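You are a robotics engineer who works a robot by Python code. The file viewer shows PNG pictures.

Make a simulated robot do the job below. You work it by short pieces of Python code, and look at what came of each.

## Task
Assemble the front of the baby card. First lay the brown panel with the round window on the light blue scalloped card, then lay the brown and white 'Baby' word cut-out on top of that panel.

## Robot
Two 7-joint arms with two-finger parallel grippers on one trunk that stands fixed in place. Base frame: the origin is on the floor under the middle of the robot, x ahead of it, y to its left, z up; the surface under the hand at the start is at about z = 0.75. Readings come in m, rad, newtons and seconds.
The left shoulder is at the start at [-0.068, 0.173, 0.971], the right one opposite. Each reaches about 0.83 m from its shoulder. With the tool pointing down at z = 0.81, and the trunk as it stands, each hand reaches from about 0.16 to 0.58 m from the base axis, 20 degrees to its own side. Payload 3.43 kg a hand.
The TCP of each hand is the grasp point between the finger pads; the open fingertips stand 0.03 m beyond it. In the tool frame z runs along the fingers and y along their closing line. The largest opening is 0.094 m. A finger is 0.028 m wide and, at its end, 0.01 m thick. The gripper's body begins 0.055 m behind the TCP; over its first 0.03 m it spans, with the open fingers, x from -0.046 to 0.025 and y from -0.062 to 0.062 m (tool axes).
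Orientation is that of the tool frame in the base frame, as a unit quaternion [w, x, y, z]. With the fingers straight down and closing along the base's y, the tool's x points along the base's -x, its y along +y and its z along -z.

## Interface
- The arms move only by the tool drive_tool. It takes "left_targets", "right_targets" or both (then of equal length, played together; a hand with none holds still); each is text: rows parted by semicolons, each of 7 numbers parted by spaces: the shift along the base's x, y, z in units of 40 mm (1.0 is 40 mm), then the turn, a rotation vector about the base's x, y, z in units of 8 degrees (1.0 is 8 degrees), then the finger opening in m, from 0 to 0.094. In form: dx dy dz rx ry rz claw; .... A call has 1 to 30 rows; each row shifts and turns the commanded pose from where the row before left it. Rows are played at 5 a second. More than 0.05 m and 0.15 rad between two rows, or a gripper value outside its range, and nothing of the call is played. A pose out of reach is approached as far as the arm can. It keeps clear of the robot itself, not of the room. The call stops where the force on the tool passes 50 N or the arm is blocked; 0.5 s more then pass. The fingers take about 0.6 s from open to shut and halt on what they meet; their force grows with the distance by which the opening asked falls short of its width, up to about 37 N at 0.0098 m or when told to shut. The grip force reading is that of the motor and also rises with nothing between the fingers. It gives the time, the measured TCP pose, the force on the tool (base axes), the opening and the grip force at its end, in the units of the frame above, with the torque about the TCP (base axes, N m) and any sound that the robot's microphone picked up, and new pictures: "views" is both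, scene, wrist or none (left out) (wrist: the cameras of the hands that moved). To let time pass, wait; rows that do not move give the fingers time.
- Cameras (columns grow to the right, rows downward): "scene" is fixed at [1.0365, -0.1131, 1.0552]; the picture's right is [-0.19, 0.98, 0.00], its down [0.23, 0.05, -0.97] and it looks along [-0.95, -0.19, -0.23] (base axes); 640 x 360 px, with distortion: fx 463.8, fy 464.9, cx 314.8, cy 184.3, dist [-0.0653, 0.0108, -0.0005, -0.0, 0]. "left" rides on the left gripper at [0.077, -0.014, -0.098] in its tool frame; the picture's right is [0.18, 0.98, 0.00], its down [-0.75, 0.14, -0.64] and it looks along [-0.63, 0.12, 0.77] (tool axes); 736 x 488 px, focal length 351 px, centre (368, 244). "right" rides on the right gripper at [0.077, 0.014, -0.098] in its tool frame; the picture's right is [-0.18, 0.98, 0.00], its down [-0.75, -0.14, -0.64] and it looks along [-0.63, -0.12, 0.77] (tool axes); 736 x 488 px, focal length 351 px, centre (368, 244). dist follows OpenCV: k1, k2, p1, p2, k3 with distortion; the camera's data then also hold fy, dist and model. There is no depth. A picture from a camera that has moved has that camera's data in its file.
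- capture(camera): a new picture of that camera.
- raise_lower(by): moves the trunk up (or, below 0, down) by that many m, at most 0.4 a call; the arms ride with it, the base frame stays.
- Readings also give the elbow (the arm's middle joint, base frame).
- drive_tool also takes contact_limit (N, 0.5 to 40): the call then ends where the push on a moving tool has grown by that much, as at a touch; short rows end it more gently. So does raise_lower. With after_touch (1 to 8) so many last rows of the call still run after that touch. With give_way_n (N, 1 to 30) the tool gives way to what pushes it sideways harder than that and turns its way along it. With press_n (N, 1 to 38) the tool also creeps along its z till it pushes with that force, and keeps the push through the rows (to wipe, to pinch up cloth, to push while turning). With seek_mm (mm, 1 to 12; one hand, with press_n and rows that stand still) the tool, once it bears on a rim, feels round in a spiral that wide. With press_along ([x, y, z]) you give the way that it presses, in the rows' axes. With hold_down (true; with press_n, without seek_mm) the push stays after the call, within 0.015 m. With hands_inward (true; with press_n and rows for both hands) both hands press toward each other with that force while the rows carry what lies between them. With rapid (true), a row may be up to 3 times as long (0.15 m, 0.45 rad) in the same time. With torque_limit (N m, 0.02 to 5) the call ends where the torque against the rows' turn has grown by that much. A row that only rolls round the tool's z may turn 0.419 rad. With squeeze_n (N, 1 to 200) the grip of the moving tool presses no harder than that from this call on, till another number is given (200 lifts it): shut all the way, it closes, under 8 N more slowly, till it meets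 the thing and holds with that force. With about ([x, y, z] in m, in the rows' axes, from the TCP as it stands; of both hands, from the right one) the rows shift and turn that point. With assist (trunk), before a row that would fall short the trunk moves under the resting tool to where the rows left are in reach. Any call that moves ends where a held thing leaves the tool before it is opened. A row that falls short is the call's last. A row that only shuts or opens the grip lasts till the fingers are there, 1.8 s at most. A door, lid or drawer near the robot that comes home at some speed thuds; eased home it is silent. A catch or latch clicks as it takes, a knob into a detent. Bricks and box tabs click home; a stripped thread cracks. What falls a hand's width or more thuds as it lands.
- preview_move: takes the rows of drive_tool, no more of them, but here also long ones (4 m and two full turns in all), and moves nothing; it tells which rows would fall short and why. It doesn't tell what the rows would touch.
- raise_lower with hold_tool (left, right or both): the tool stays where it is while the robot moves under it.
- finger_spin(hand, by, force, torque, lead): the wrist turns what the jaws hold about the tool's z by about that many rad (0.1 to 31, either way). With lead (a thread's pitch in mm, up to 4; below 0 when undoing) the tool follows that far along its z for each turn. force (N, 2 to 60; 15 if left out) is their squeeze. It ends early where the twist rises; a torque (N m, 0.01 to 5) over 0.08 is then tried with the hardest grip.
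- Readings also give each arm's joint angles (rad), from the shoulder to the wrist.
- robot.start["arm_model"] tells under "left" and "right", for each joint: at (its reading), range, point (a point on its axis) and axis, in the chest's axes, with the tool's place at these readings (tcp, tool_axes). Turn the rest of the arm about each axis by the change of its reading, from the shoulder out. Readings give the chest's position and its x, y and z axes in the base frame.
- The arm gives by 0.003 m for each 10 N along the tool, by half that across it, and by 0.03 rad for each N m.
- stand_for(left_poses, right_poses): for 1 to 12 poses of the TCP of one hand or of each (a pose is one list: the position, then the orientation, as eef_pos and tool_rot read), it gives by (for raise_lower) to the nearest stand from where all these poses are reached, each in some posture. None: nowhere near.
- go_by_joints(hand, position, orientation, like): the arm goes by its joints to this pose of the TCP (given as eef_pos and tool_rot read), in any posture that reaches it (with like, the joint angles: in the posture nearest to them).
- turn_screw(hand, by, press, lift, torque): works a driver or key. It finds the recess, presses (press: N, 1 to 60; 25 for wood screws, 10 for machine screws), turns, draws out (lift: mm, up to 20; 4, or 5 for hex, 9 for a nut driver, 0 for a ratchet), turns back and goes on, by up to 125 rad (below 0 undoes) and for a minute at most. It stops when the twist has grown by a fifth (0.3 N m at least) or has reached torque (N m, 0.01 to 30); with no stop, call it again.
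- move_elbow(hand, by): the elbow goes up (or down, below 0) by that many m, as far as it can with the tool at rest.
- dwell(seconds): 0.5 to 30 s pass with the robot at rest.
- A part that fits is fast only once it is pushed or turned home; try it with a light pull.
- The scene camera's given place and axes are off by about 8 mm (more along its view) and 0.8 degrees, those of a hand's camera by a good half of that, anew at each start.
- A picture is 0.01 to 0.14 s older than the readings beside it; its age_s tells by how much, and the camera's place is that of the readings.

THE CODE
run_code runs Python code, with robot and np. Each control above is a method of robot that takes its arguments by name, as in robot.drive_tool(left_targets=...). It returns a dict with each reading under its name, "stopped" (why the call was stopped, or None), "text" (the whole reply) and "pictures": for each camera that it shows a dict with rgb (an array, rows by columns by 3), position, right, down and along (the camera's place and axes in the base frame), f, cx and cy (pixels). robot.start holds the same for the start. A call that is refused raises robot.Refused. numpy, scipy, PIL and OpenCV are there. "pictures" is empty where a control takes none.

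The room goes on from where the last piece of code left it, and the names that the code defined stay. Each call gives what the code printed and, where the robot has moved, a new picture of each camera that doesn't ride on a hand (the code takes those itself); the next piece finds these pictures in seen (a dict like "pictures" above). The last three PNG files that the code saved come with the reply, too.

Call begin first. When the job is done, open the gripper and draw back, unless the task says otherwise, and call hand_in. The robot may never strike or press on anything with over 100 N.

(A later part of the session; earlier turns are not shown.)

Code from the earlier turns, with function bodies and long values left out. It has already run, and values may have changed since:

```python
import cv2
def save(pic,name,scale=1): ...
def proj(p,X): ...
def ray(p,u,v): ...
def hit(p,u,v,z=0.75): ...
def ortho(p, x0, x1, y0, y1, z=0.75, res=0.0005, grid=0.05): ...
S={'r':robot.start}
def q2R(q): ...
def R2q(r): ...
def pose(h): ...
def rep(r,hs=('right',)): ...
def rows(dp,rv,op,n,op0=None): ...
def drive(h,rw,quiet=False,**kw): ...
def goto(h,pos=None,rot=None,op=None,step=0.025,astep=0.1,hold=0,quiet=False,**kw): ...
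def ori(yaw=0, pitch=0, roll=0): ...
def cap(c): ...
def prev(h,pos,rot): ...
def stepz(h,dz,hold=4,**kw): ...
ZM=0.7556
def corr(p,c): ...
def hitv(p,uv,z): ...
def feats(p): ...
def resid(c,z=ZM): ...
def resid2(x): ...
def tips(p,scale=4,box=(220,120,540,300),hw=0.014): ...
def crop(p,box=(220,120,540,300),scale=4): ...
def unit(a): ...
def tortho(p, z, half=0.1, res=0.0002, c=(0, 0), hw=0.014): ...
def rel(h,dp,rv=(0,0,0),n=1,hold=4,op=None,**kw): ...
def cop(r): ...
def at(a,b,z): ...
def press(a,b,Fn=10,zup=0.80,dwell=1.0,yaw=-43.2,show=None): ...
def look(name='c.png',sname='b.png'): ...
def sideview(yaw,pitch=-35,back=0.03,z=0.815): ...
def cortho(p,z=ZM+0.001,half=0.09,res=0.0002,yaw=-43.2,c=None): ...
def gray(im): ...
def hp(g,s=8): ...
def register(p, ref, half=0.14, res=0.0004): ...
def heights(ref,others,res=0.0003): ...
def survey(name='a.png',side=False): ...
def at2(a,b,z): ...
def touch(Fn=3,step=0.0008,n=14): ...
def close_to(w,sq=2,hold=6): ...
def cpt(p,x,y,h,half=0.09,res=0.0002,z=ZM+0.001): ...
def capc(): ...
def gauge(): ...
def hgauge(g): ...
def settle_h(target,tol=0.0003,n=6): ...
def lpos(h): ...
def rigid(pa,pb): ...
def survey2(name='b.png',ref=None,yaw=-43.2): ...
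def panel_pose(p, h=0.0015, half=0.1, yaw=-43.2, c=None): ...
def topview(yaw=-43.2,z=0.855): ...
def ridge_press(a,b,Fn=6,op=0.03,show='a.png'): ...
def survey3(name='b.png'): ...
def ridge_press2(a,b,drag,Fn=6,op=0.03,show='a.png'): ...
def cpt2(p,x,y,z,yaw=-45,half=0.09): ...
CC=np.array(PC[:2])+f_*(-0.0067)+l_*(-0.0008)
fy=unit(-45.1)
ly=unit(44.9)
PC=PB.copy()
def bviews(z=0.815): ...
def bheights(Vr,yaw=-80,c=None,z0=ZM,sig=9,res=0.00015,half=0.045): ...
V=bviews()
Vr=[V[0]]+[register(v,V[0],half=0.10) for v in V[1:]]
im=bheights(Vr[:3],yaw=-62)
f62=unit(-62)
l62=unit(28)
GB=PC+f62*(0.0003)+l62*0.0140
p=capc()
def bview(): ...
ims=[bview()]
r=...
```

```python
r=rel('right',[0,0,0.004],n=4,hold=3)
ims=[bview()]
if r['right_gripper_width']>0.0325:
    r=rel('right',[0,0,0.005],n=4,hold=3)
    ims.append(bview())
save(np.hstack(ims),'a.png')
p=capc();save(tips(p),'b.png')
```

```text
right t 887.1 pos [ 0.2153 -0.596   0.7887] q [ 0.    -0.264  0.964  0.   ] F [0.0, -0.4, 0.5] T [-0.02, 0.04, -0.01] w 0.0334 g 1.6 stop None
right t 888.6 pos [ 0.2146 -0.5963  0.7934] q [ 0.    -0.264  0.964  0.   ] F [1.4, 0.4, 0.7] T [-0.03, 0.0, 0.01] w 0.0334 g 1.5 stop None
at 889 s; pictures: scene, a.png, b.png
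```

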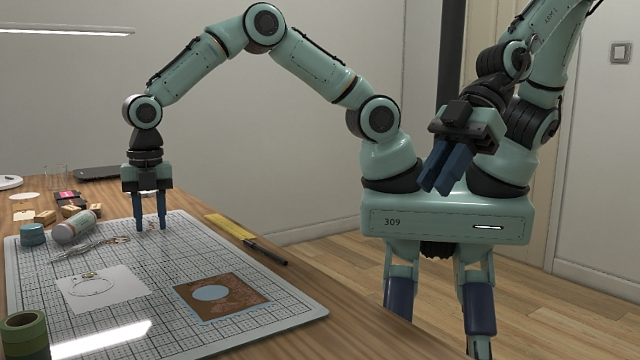

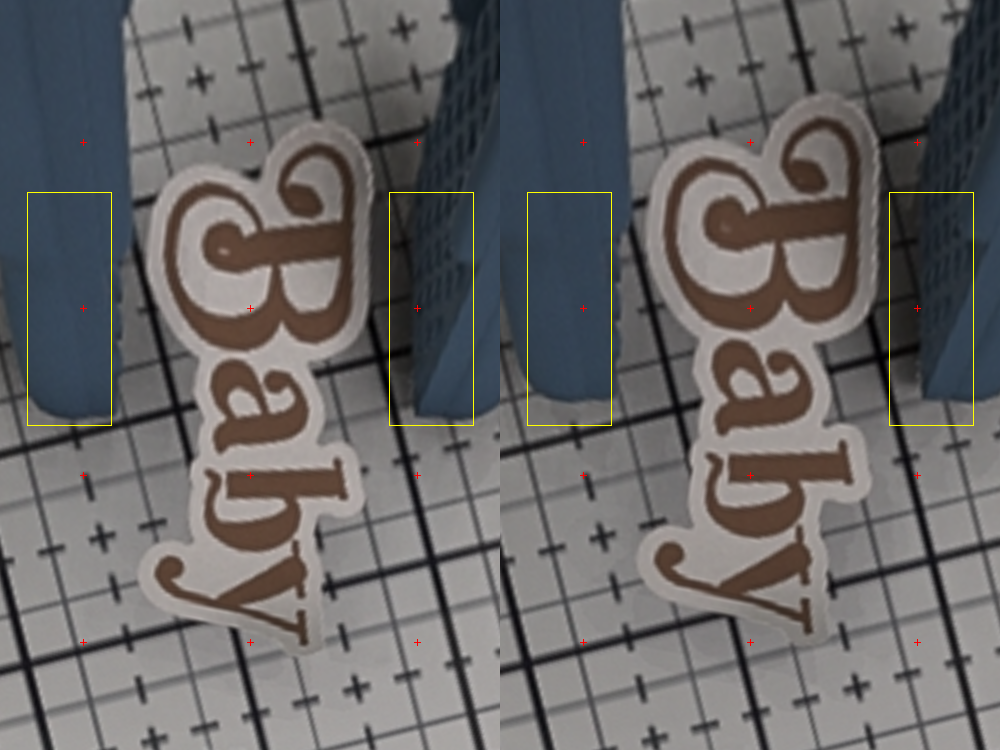

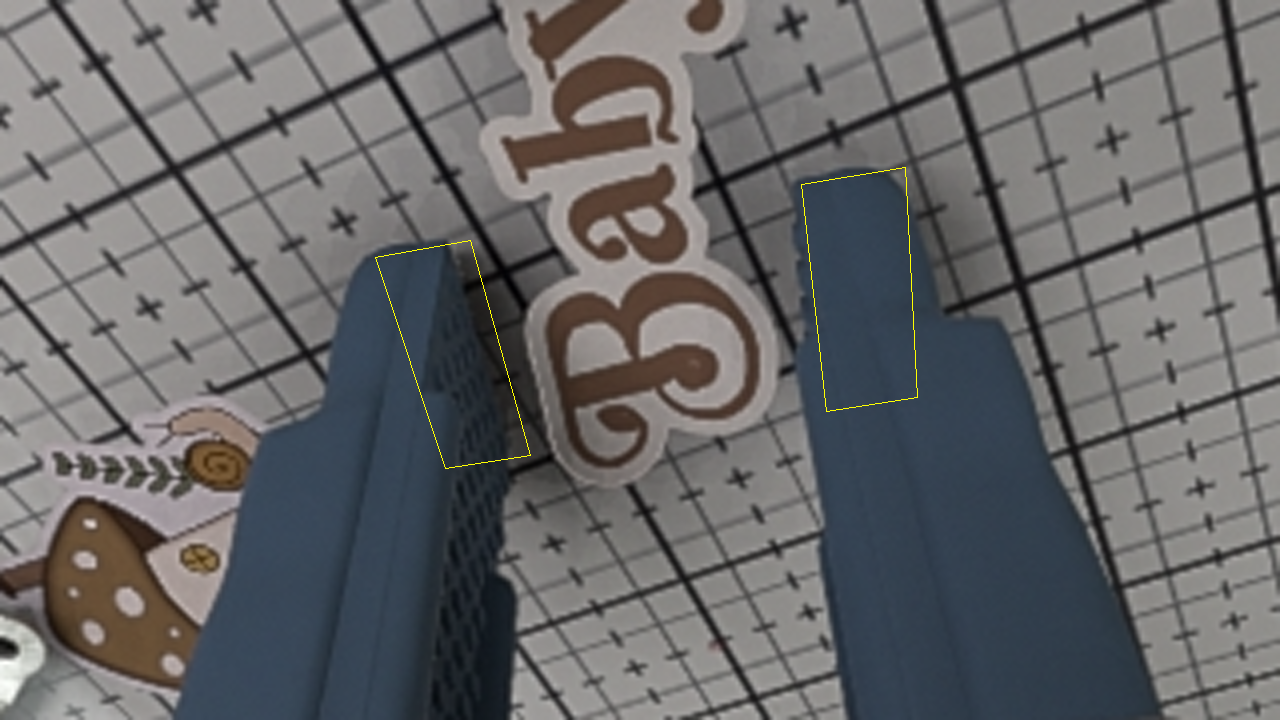

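```python
r=rel('right',[0,0,0.017],n=8,hold=2)
p=capc();save(p['rgb'],'a.png')
TBaby=CC+fy*(-0.0303)+ly*0.0206
print(TBaby, prev('right',np.r_[TBaby,0.79],ori(44.9)))
p0,_=pose('right')
if r['right_grasp_force']>0.6:
    mid=(p0[:2]+TBaby)/2
    r=goto('right',np.r_[mid,0.812],ori(38),step=0.006,hold=2)
    p=capc();save(p['rgb'],'b.png')
```

```text
right t 890.8 pos [ 0.2132 -0.5957  0.8099] q [ 0.    -0.263  0.965  0.001] F [0.9, -0.1, 0.3] T [0.0, 0.01, 0.0] w 0.0334 g 1.8 stop None
every row is in reach
[ 0.44695272 -0.31925526] None
right t 897.2 pos [ 0.3293 -0.4623  0.8133] q [-0.001 -0.323  0.946 -0.002] F [-0.2, 0.6, 0.3] T [-0.02, -0.01, 0.02] w 0.0334 g 2.1 stop None
right t 897.9 pos [ 0.3325 -0.4562  0.8127] q [-0.001 -0.323  0.946 -0.001] F [0.3, 0.2, 0.3] T [0.0, -0.01, -0.03] w 0.0334 g 1.6 stop None
at 898 s; pictures: scene, a.png, b.png
```

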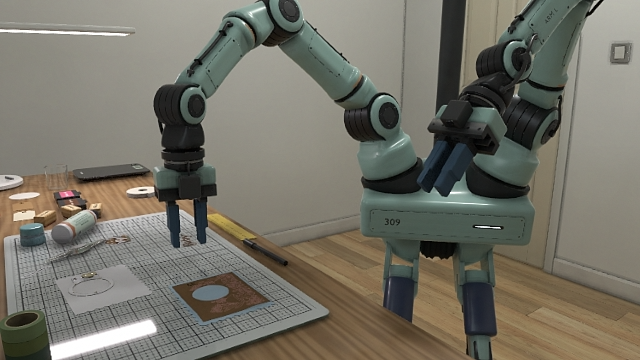

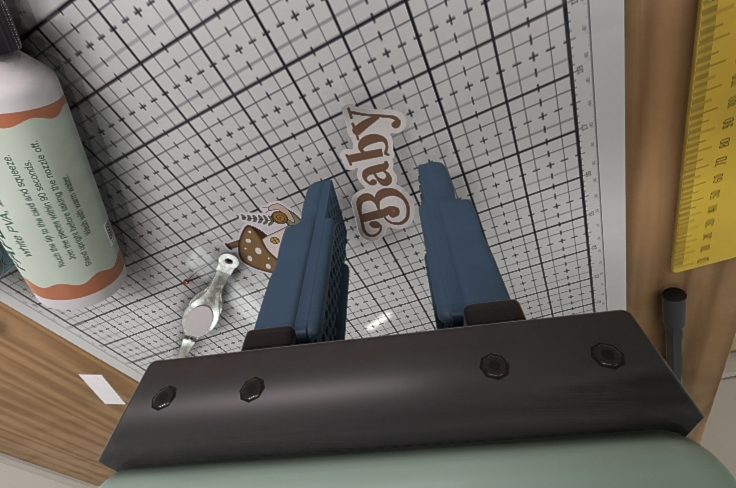

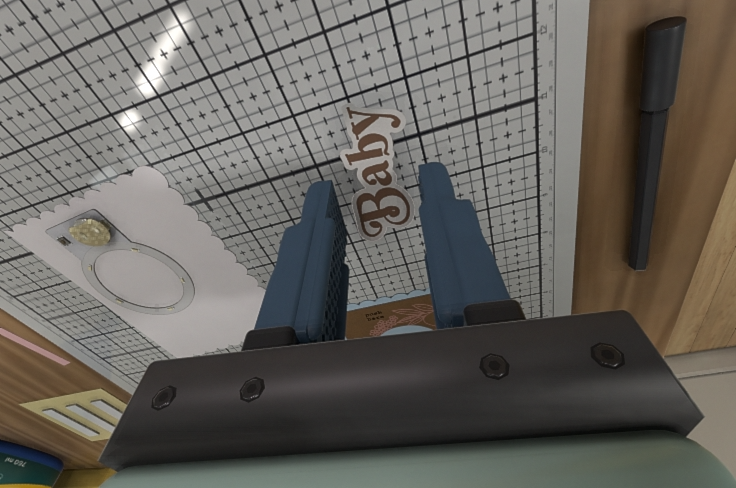

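```python
r=goto('right',np.r_[TBaby,0.812],ori(44.9),step=0.006,hold=3)
r=goto('right',np.r_[TBaby,0.799],ori(44.9),step=0.003,hold=4)
p=capc();save(p['rgb'],'a.png')
save(tortho(p,ZM+0.002,half=0.07,res=0.00014,c=(-0.01,-0.02)),'b.png')
```

```text
right t 904.3 pos [ 0.446  -0.3189  0.8121] q [ 0.001 -0.384  0.923 -0.002] F [-0.1, 0.4, 0.2] T [0.03, 0.0, 0.02] w 0.0334 g 1.8 stop None
right t 905.0 pos [ 0.4459 -0.319   0.812 ] q [ 0.002 -0.384  0.923 -0.002] F [0.9, 0.7, -0.5] T [-0.01, 0.02, 0.0] w 0.0334 g 1.3 stop None
right t 906.9 pos [ 0.4466 -0.3185  0.7991] q [-0.001 -0.38   0.925  0.   ] F [0.0, -0.4, 0.6] T [-0.01, -0.01, 0.0] w 0.0334 g 1.4 stop None
at 907 s; pictures: scene, a.png, b.png
```

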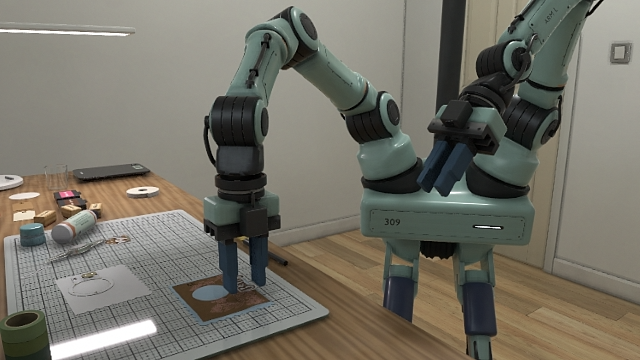

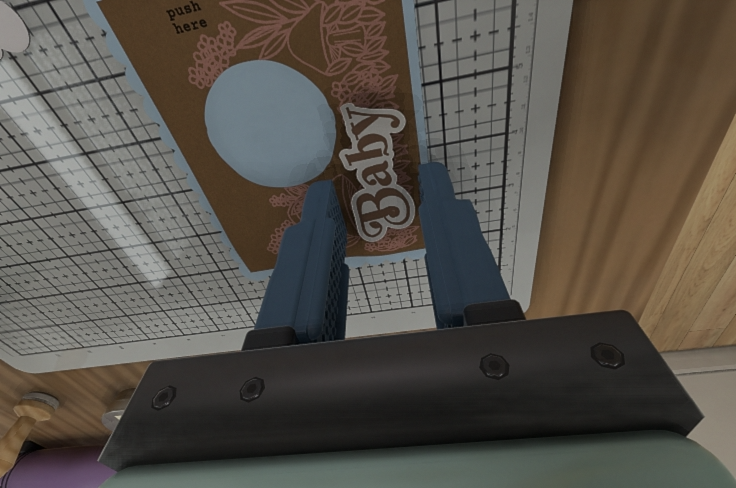

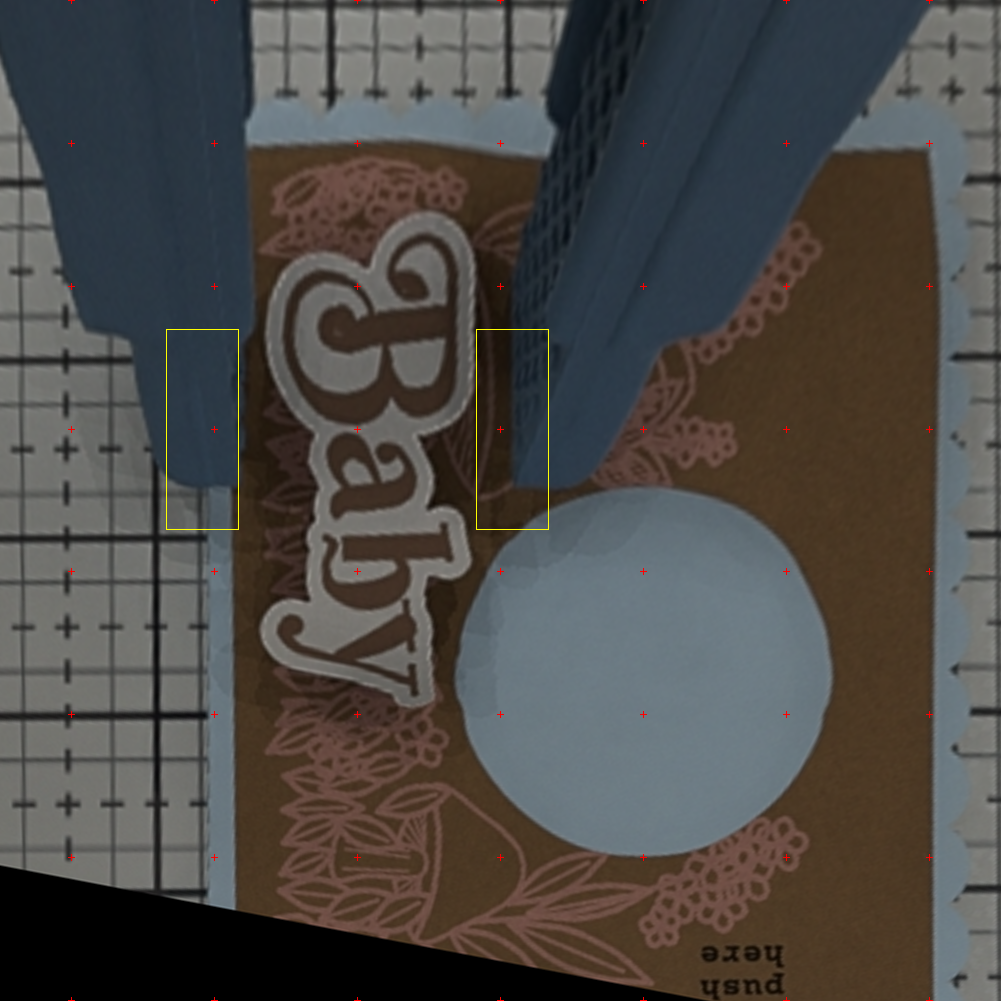

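```python
r=rel('right',np.r_[fy*0.001,-0.0055],n=5,hold=4)
r=rel('right',[0,0,-0.0025],n=3,hold=4)
p=capc()
save(tortho(p,ZM+0.002,half=0.07,res=0.00014,c=(-0.01,-0.02)),'b.png')
sc=cap('scene');save(cv2.resize(sc['rgb'][250:330,165:295],None,fx=8,fy=8,interpolation=cv2.INTER_CUBIC),'c.png')
```

```text
right t 908.8 pos [ 0.4481 -0.3191  0.7935] q [-0.001 -0.38   0.925  0.   ] F [0.5, 0.0, -1.2] T [0.0, 0.01, -0.03] w 0.0334 g 1.7 stop None
right t 910.3 pos [ 0.447  -0.3182  0.7916] q [-0.001 -0.38   0.925  0.   ] F [-1.0, 1.1, -0.4] T [-0.03, -0.01, -0.04] w 0.0334 g 1.5 stop None
at 910 s; pictures: scene, b.png, c.png
```

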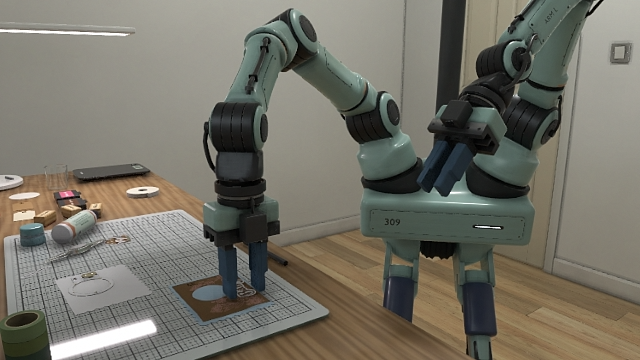

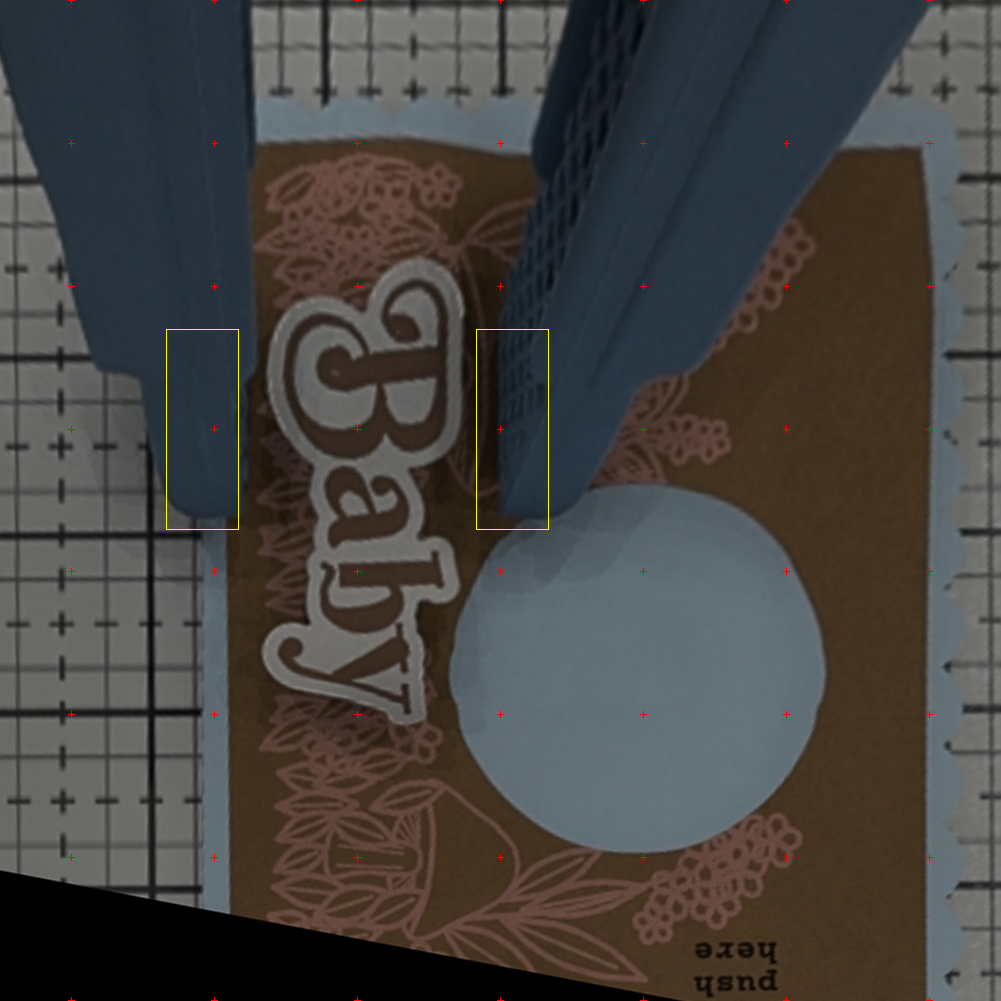

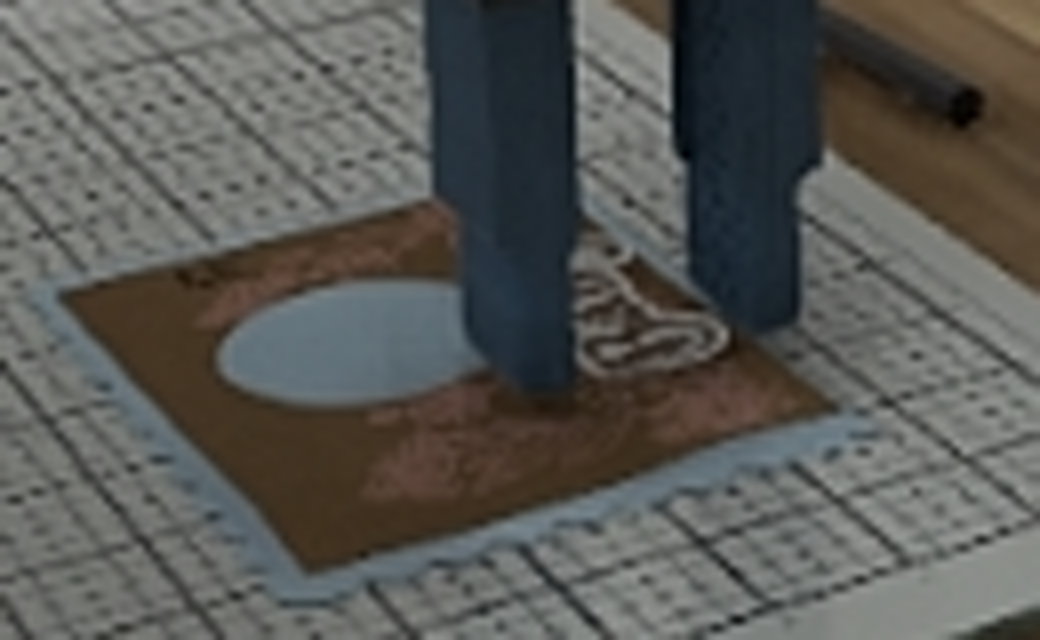

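```python
r=rel('right',[0,0,-0.0022],n=3,hold=4)
p=capc()
save(tortho(p,ZM+0.002,half=0.07,res=0.00014,c=(-0.01,-0.02)),'a.png')
r=close_to(0.040,sq=3,hold=7)
p=capc()
save(tortho(p,ZM+0.002,half=0.07,res=0.00014,c=(-0.01,-0.02)),'b.png')
```

```text
right t 911.8 pos [ 0.4475 -0.3191  0.789 ] q [-0.001 -0.38   0.925  0.   ] F [-0.2, -0.7, -0.6] T [0.04, -0.01, -0.02] w 0.0334 g 1.4 stop None
right t 913.6 pos [ 0.4475 -0.3191  0.789 ] q [-0.001 -0.38   0.925  0.   ] F [-0.7, 0.1, 0.0] T [0.01, 0.02, 0.04] w 0.0403 g 0.2 stop None
at 914 s; pictures: scene, a.png, b.png
```

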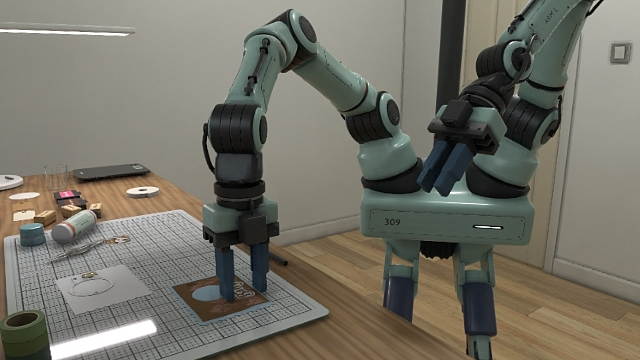

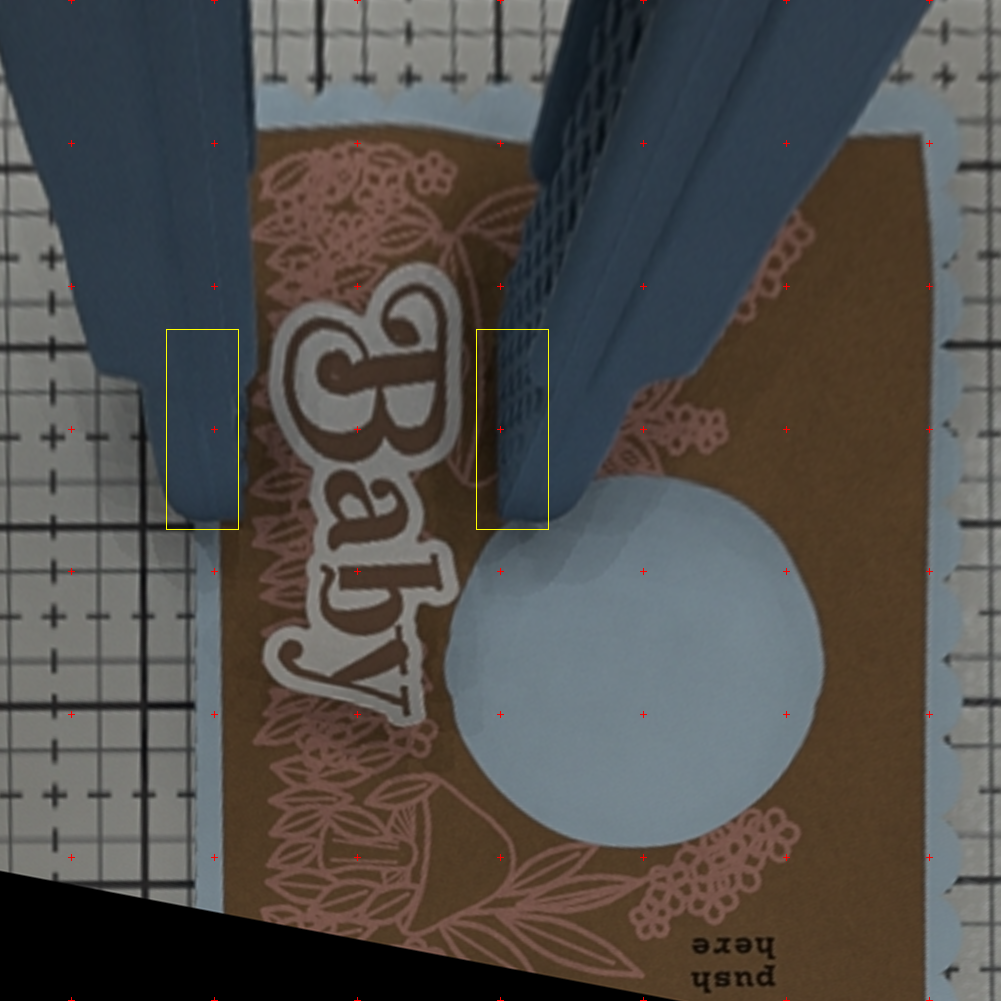

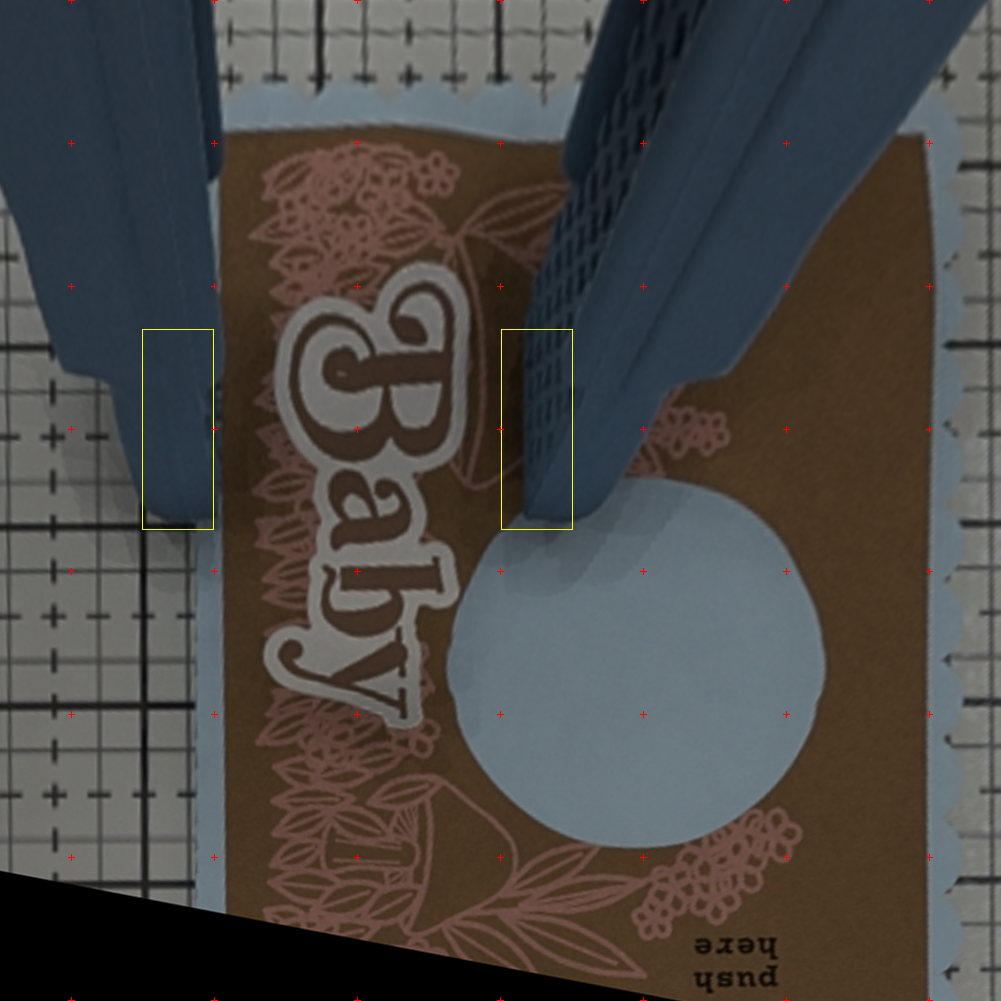

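```python
r=rel('right',[0,0,0.010],n=5,hold=1)
r=rel('right',[0,0,0.04],n=5,hold=1,op=0.094,squeeze_n=200)
PC=np.array(CC)
r=goto('right',np.r_[CC+fy*0.012,0.86],ori(-45.1,12),step=0.012,astep=0.12,hold=4)
p=capc();tv2=p
save(cortho(p,ZM+0.002,half=0.09,res=0.00016,yaw=-45.1),'a.png')
sc=cap('scene');save(cv2.resize(sc['rgb'][250:330,165:295],None,fx=8,fy=8,interpolation=cv2.INTER_CUBIC),'c.png')
```

```text
right t 915.2 pos [ 0.4469 -0.3199  0.7996] q [-0.001 -0.38   0.925  0.   ] F [0.3, 0.6, 0.1] T [-0.01, 0.01, 0.0] w 0.0403 g 0.1 stop None
right t 916.6 pos [ 0.448  -0.3201  0.8408] q [-0.001 -0.38   0.925  0.   ] F [-0.2, -0.4, 0.0] T [0.0, 0.0, 0.03] w 0.0941 g 0.1 stop None
right t 920.2 pos [ 0.4613 -0.364   0.858 ] q [-0.095  0.382  0.919  0.041] F [-0.1, 0.6, -0.3] T [0.02, 0.02, -0.03] w 0.0941 g 0.1 stop None
at 920 s; pictures: scene, a.png, c.png
```

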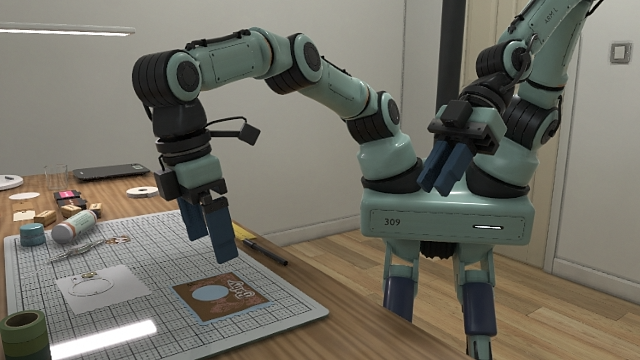

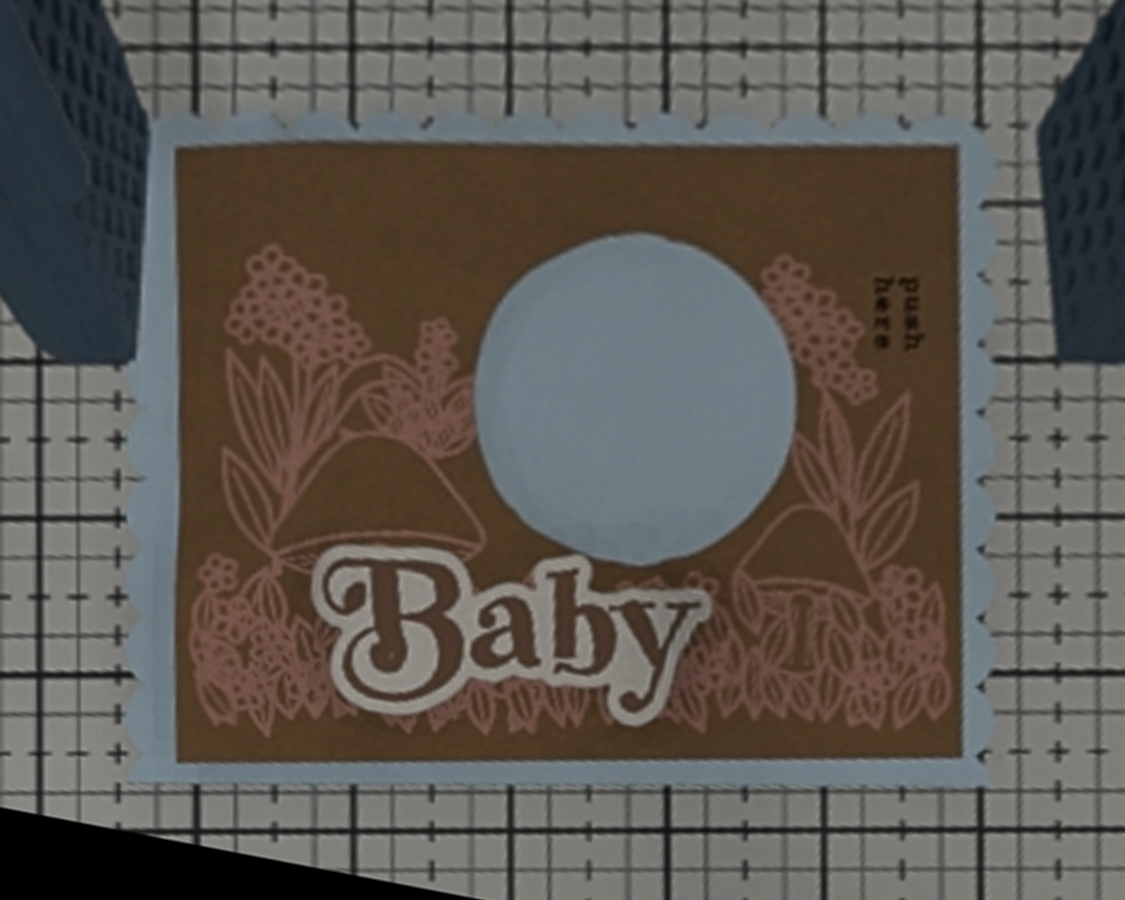

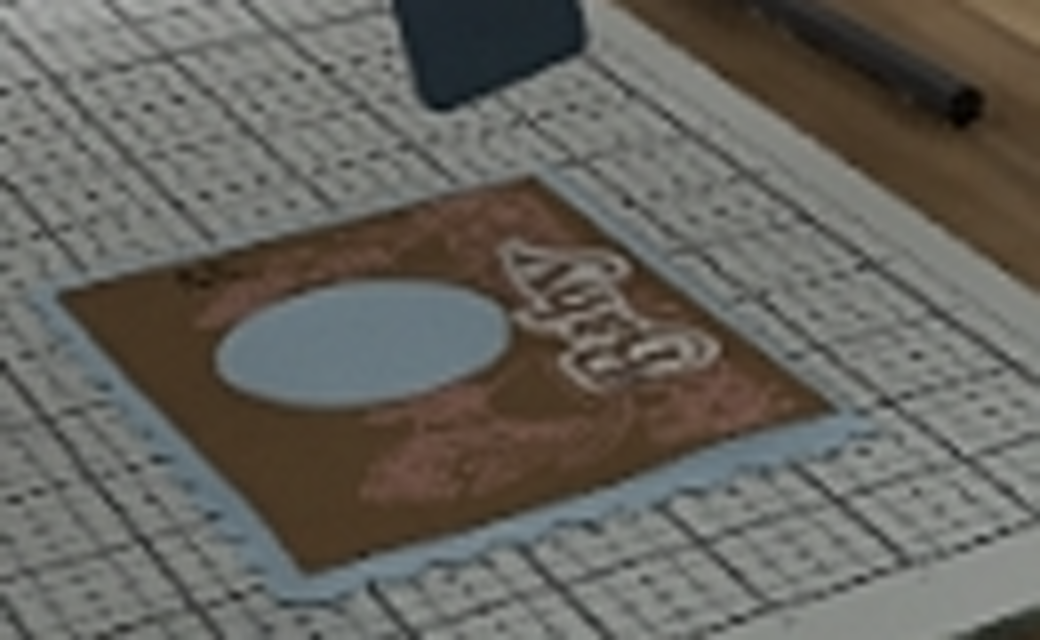

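```python
V=[]
c0=CC+fy*(-0.02)+ly*0.005
for (da,db,pitch) in [(0.03,0.0,12),(-0.045,0.0,0),(0.0,0.02,5)]:
    goto('right',np.r_[c0+fy*da+ly*db,0.835],ori(-45.1,pitch),op=0.094,step=0.015,hold=4,quiet=True)
    V.append(capc())
Vr=[V[0]]+[register(v,V[0],half=0.14) for v in V[1:]]
im=bheights(Vr,yaw=-45.1,c=CC,res=0.00025,half=0.075,sig=7);save(im,'a.png')
```

```text
reg n 175 med 0.03 [-0.2  0.   1.7  0.9 -2.  -1.1]
reg n 283 med 0.02 [-0.   0.5 -0.9  1.9 -2.8 -1.7]
at 925 s; pictures: scene, a.png
```

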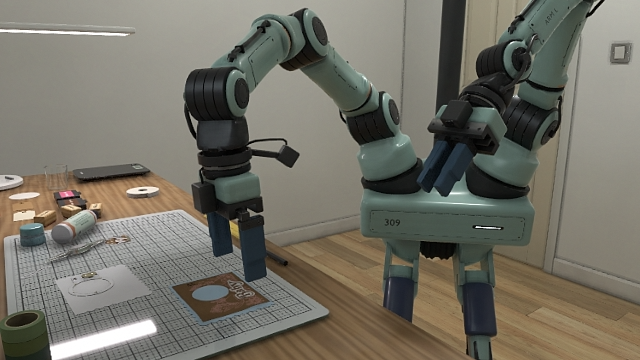

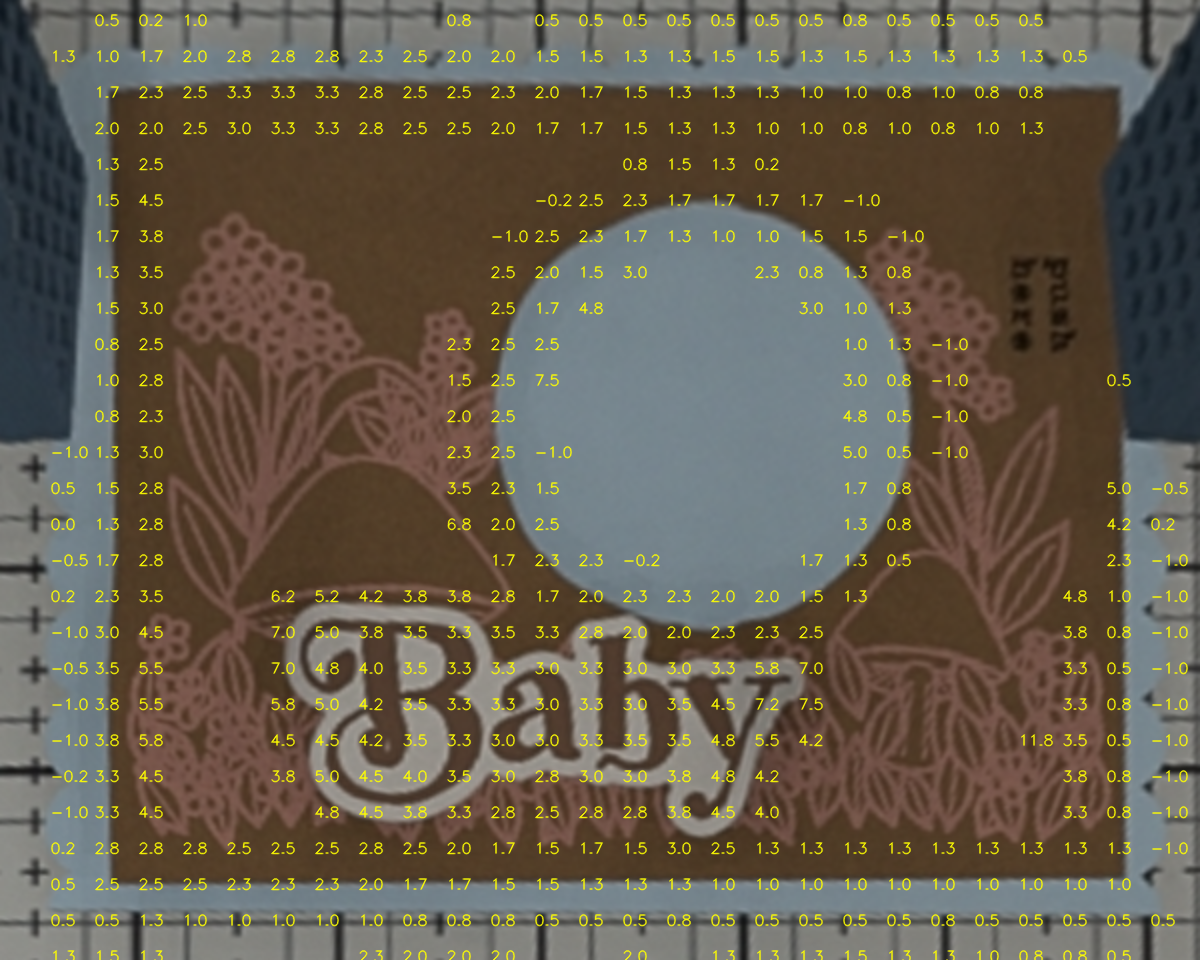

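```python
p0,_=pose('right')
r=goto('right',np.r_[p0[:2],0.93],ori(-45.1,5),op=0.094,step=0.02,hold=1)
r=goto('right',[0.33,-0.36,0.97],ori(-45.1,0),op=0.094,step=0.02,hold=2)
r=rel('left',[0,0,0.03],n=3,hold=4,op=0.094,squeeze_n=200)
r=robot.dwell(seconds=3.0);S['r']=r;rep(r,('left','right'))
sc=cap('scene');s0=robot.start['pictures']['scene']['rgb']
a=cv2.resize(s0[150:360,0:400],None,fx=3,fy=3,interpolation=cv2.INTER_CUBIC);b=cv2.resize(sc['rgb'][150:360,0:400],None,fx=3,fy=3,interpolation=cv2.INTER_CUBIC)
save(np.vstack([a,b]),'a.png')
save(cap('left')['rgb'],'b.png')
save(cap('right')['rgb'],'c.png')
```

```text
right t 926.6 pos [ 0.4604 -0.3249  0.9297] q [-0.038  0.383  0.923  0.017] F [-1.3, 0.3, 1.2] T [0.01, 0.0, -0.01] w 0.0941 g 0.0 stop None
right t 928.7 pos [ 0.3271 -0.3593  0.9707] q [-0.002  0.384  0.923  0.002] F [0.8, -0.9, -0.6] T [0.02, -0.04, 0.04] w 0.0941 g 0.1 stop None
left t 930.2 pos [ 0.3628 -0.0466  0.9603] q [ 0.332  0.345  0.868 -0.134] F [0.7, 0.1, -0.3] T [-0.02, 0.01, 0.04] w 0.094 g 0.0 stop None
left t 933.2 pos [ 0.3628 -0.0466  0.9602] q [ 0.332  0.345  0.868 -0.134] F [-0.7, -0.8, 0.6] T [0.0, 0.02, 0.01] w 0.094 g 0.2 stop None
right t 933.2 pos [ 0.3269 -0.3589  0.9708] q [-0.002  0.384  0.923  0.002] F [0.2, 0.2, 0.2] T [0.0, 0.02, 0.02] w 0.0941 g 0.2 stop None
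at 933 s; pictures: scene, a.png, b.png, c.png
```

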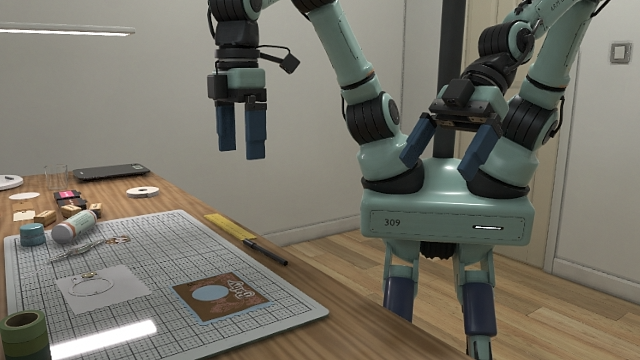

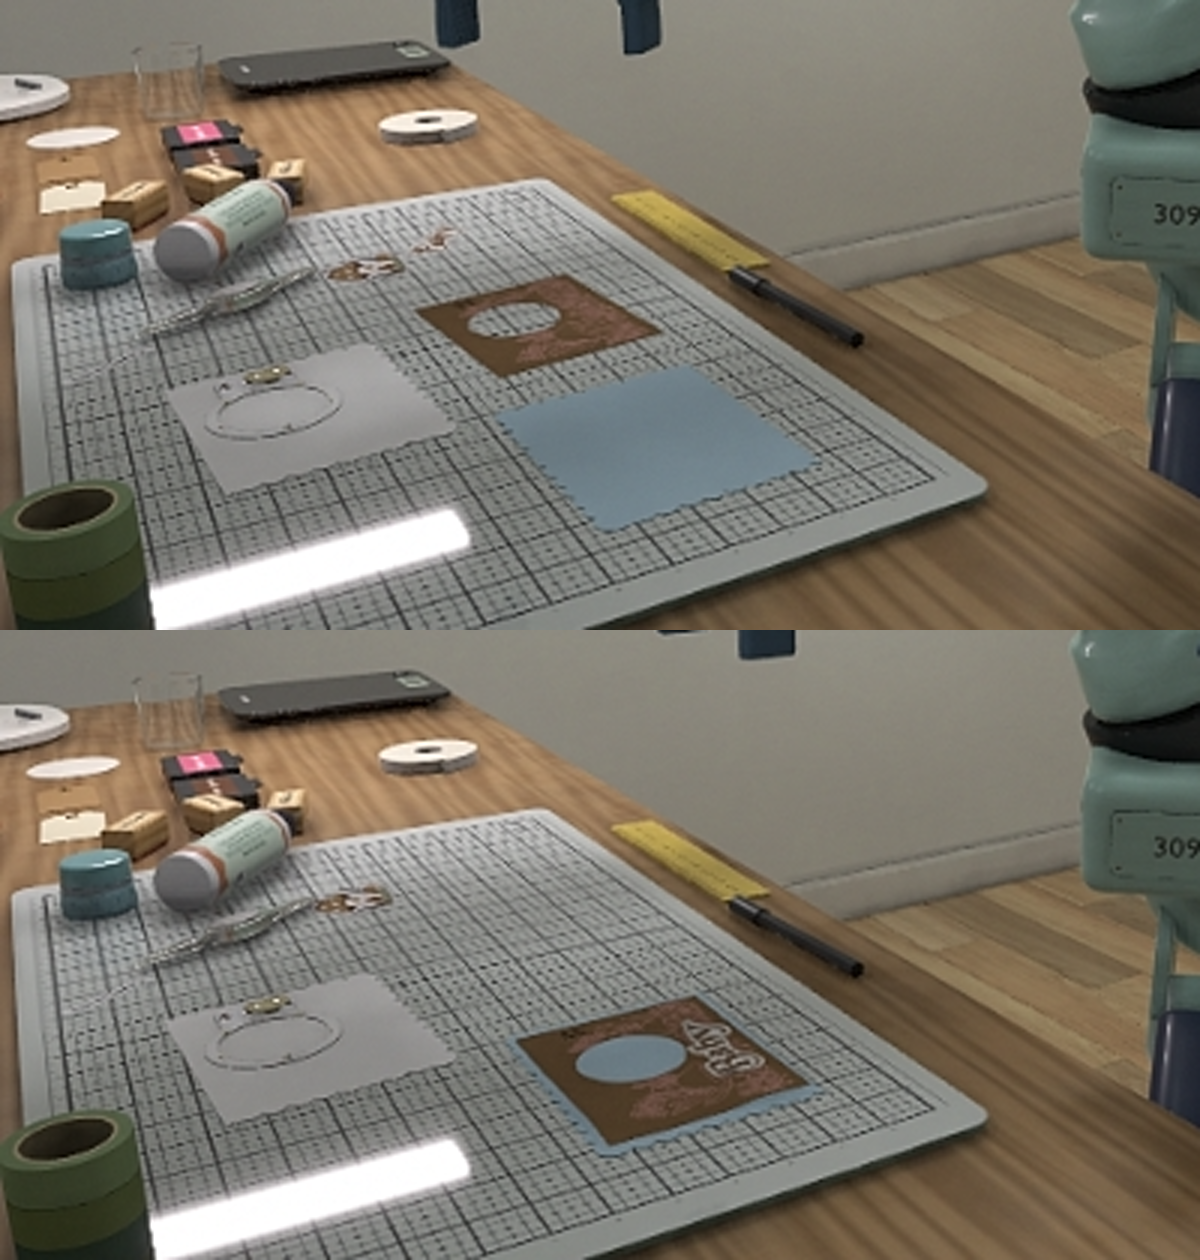

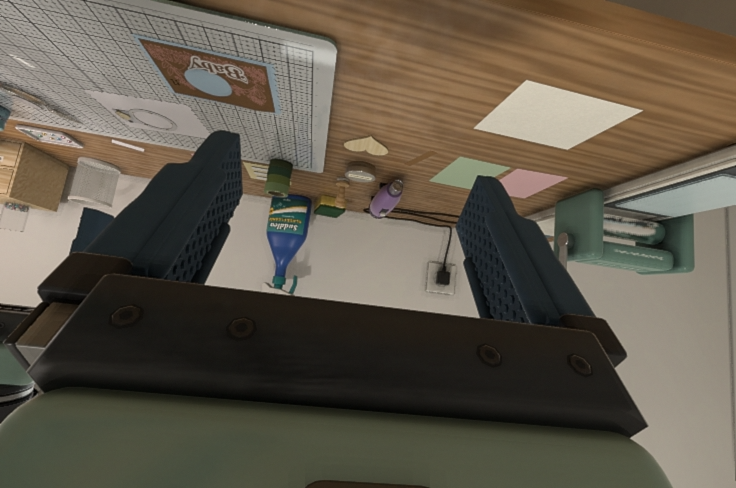

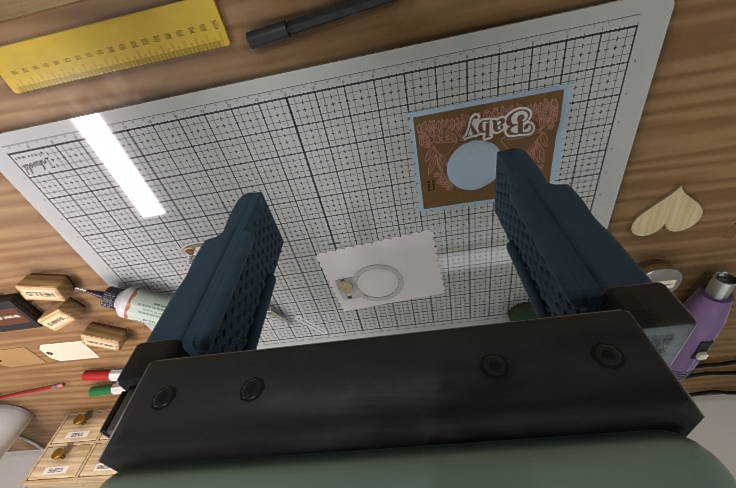

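Request:
hand_in()

```text
Handed in.
```

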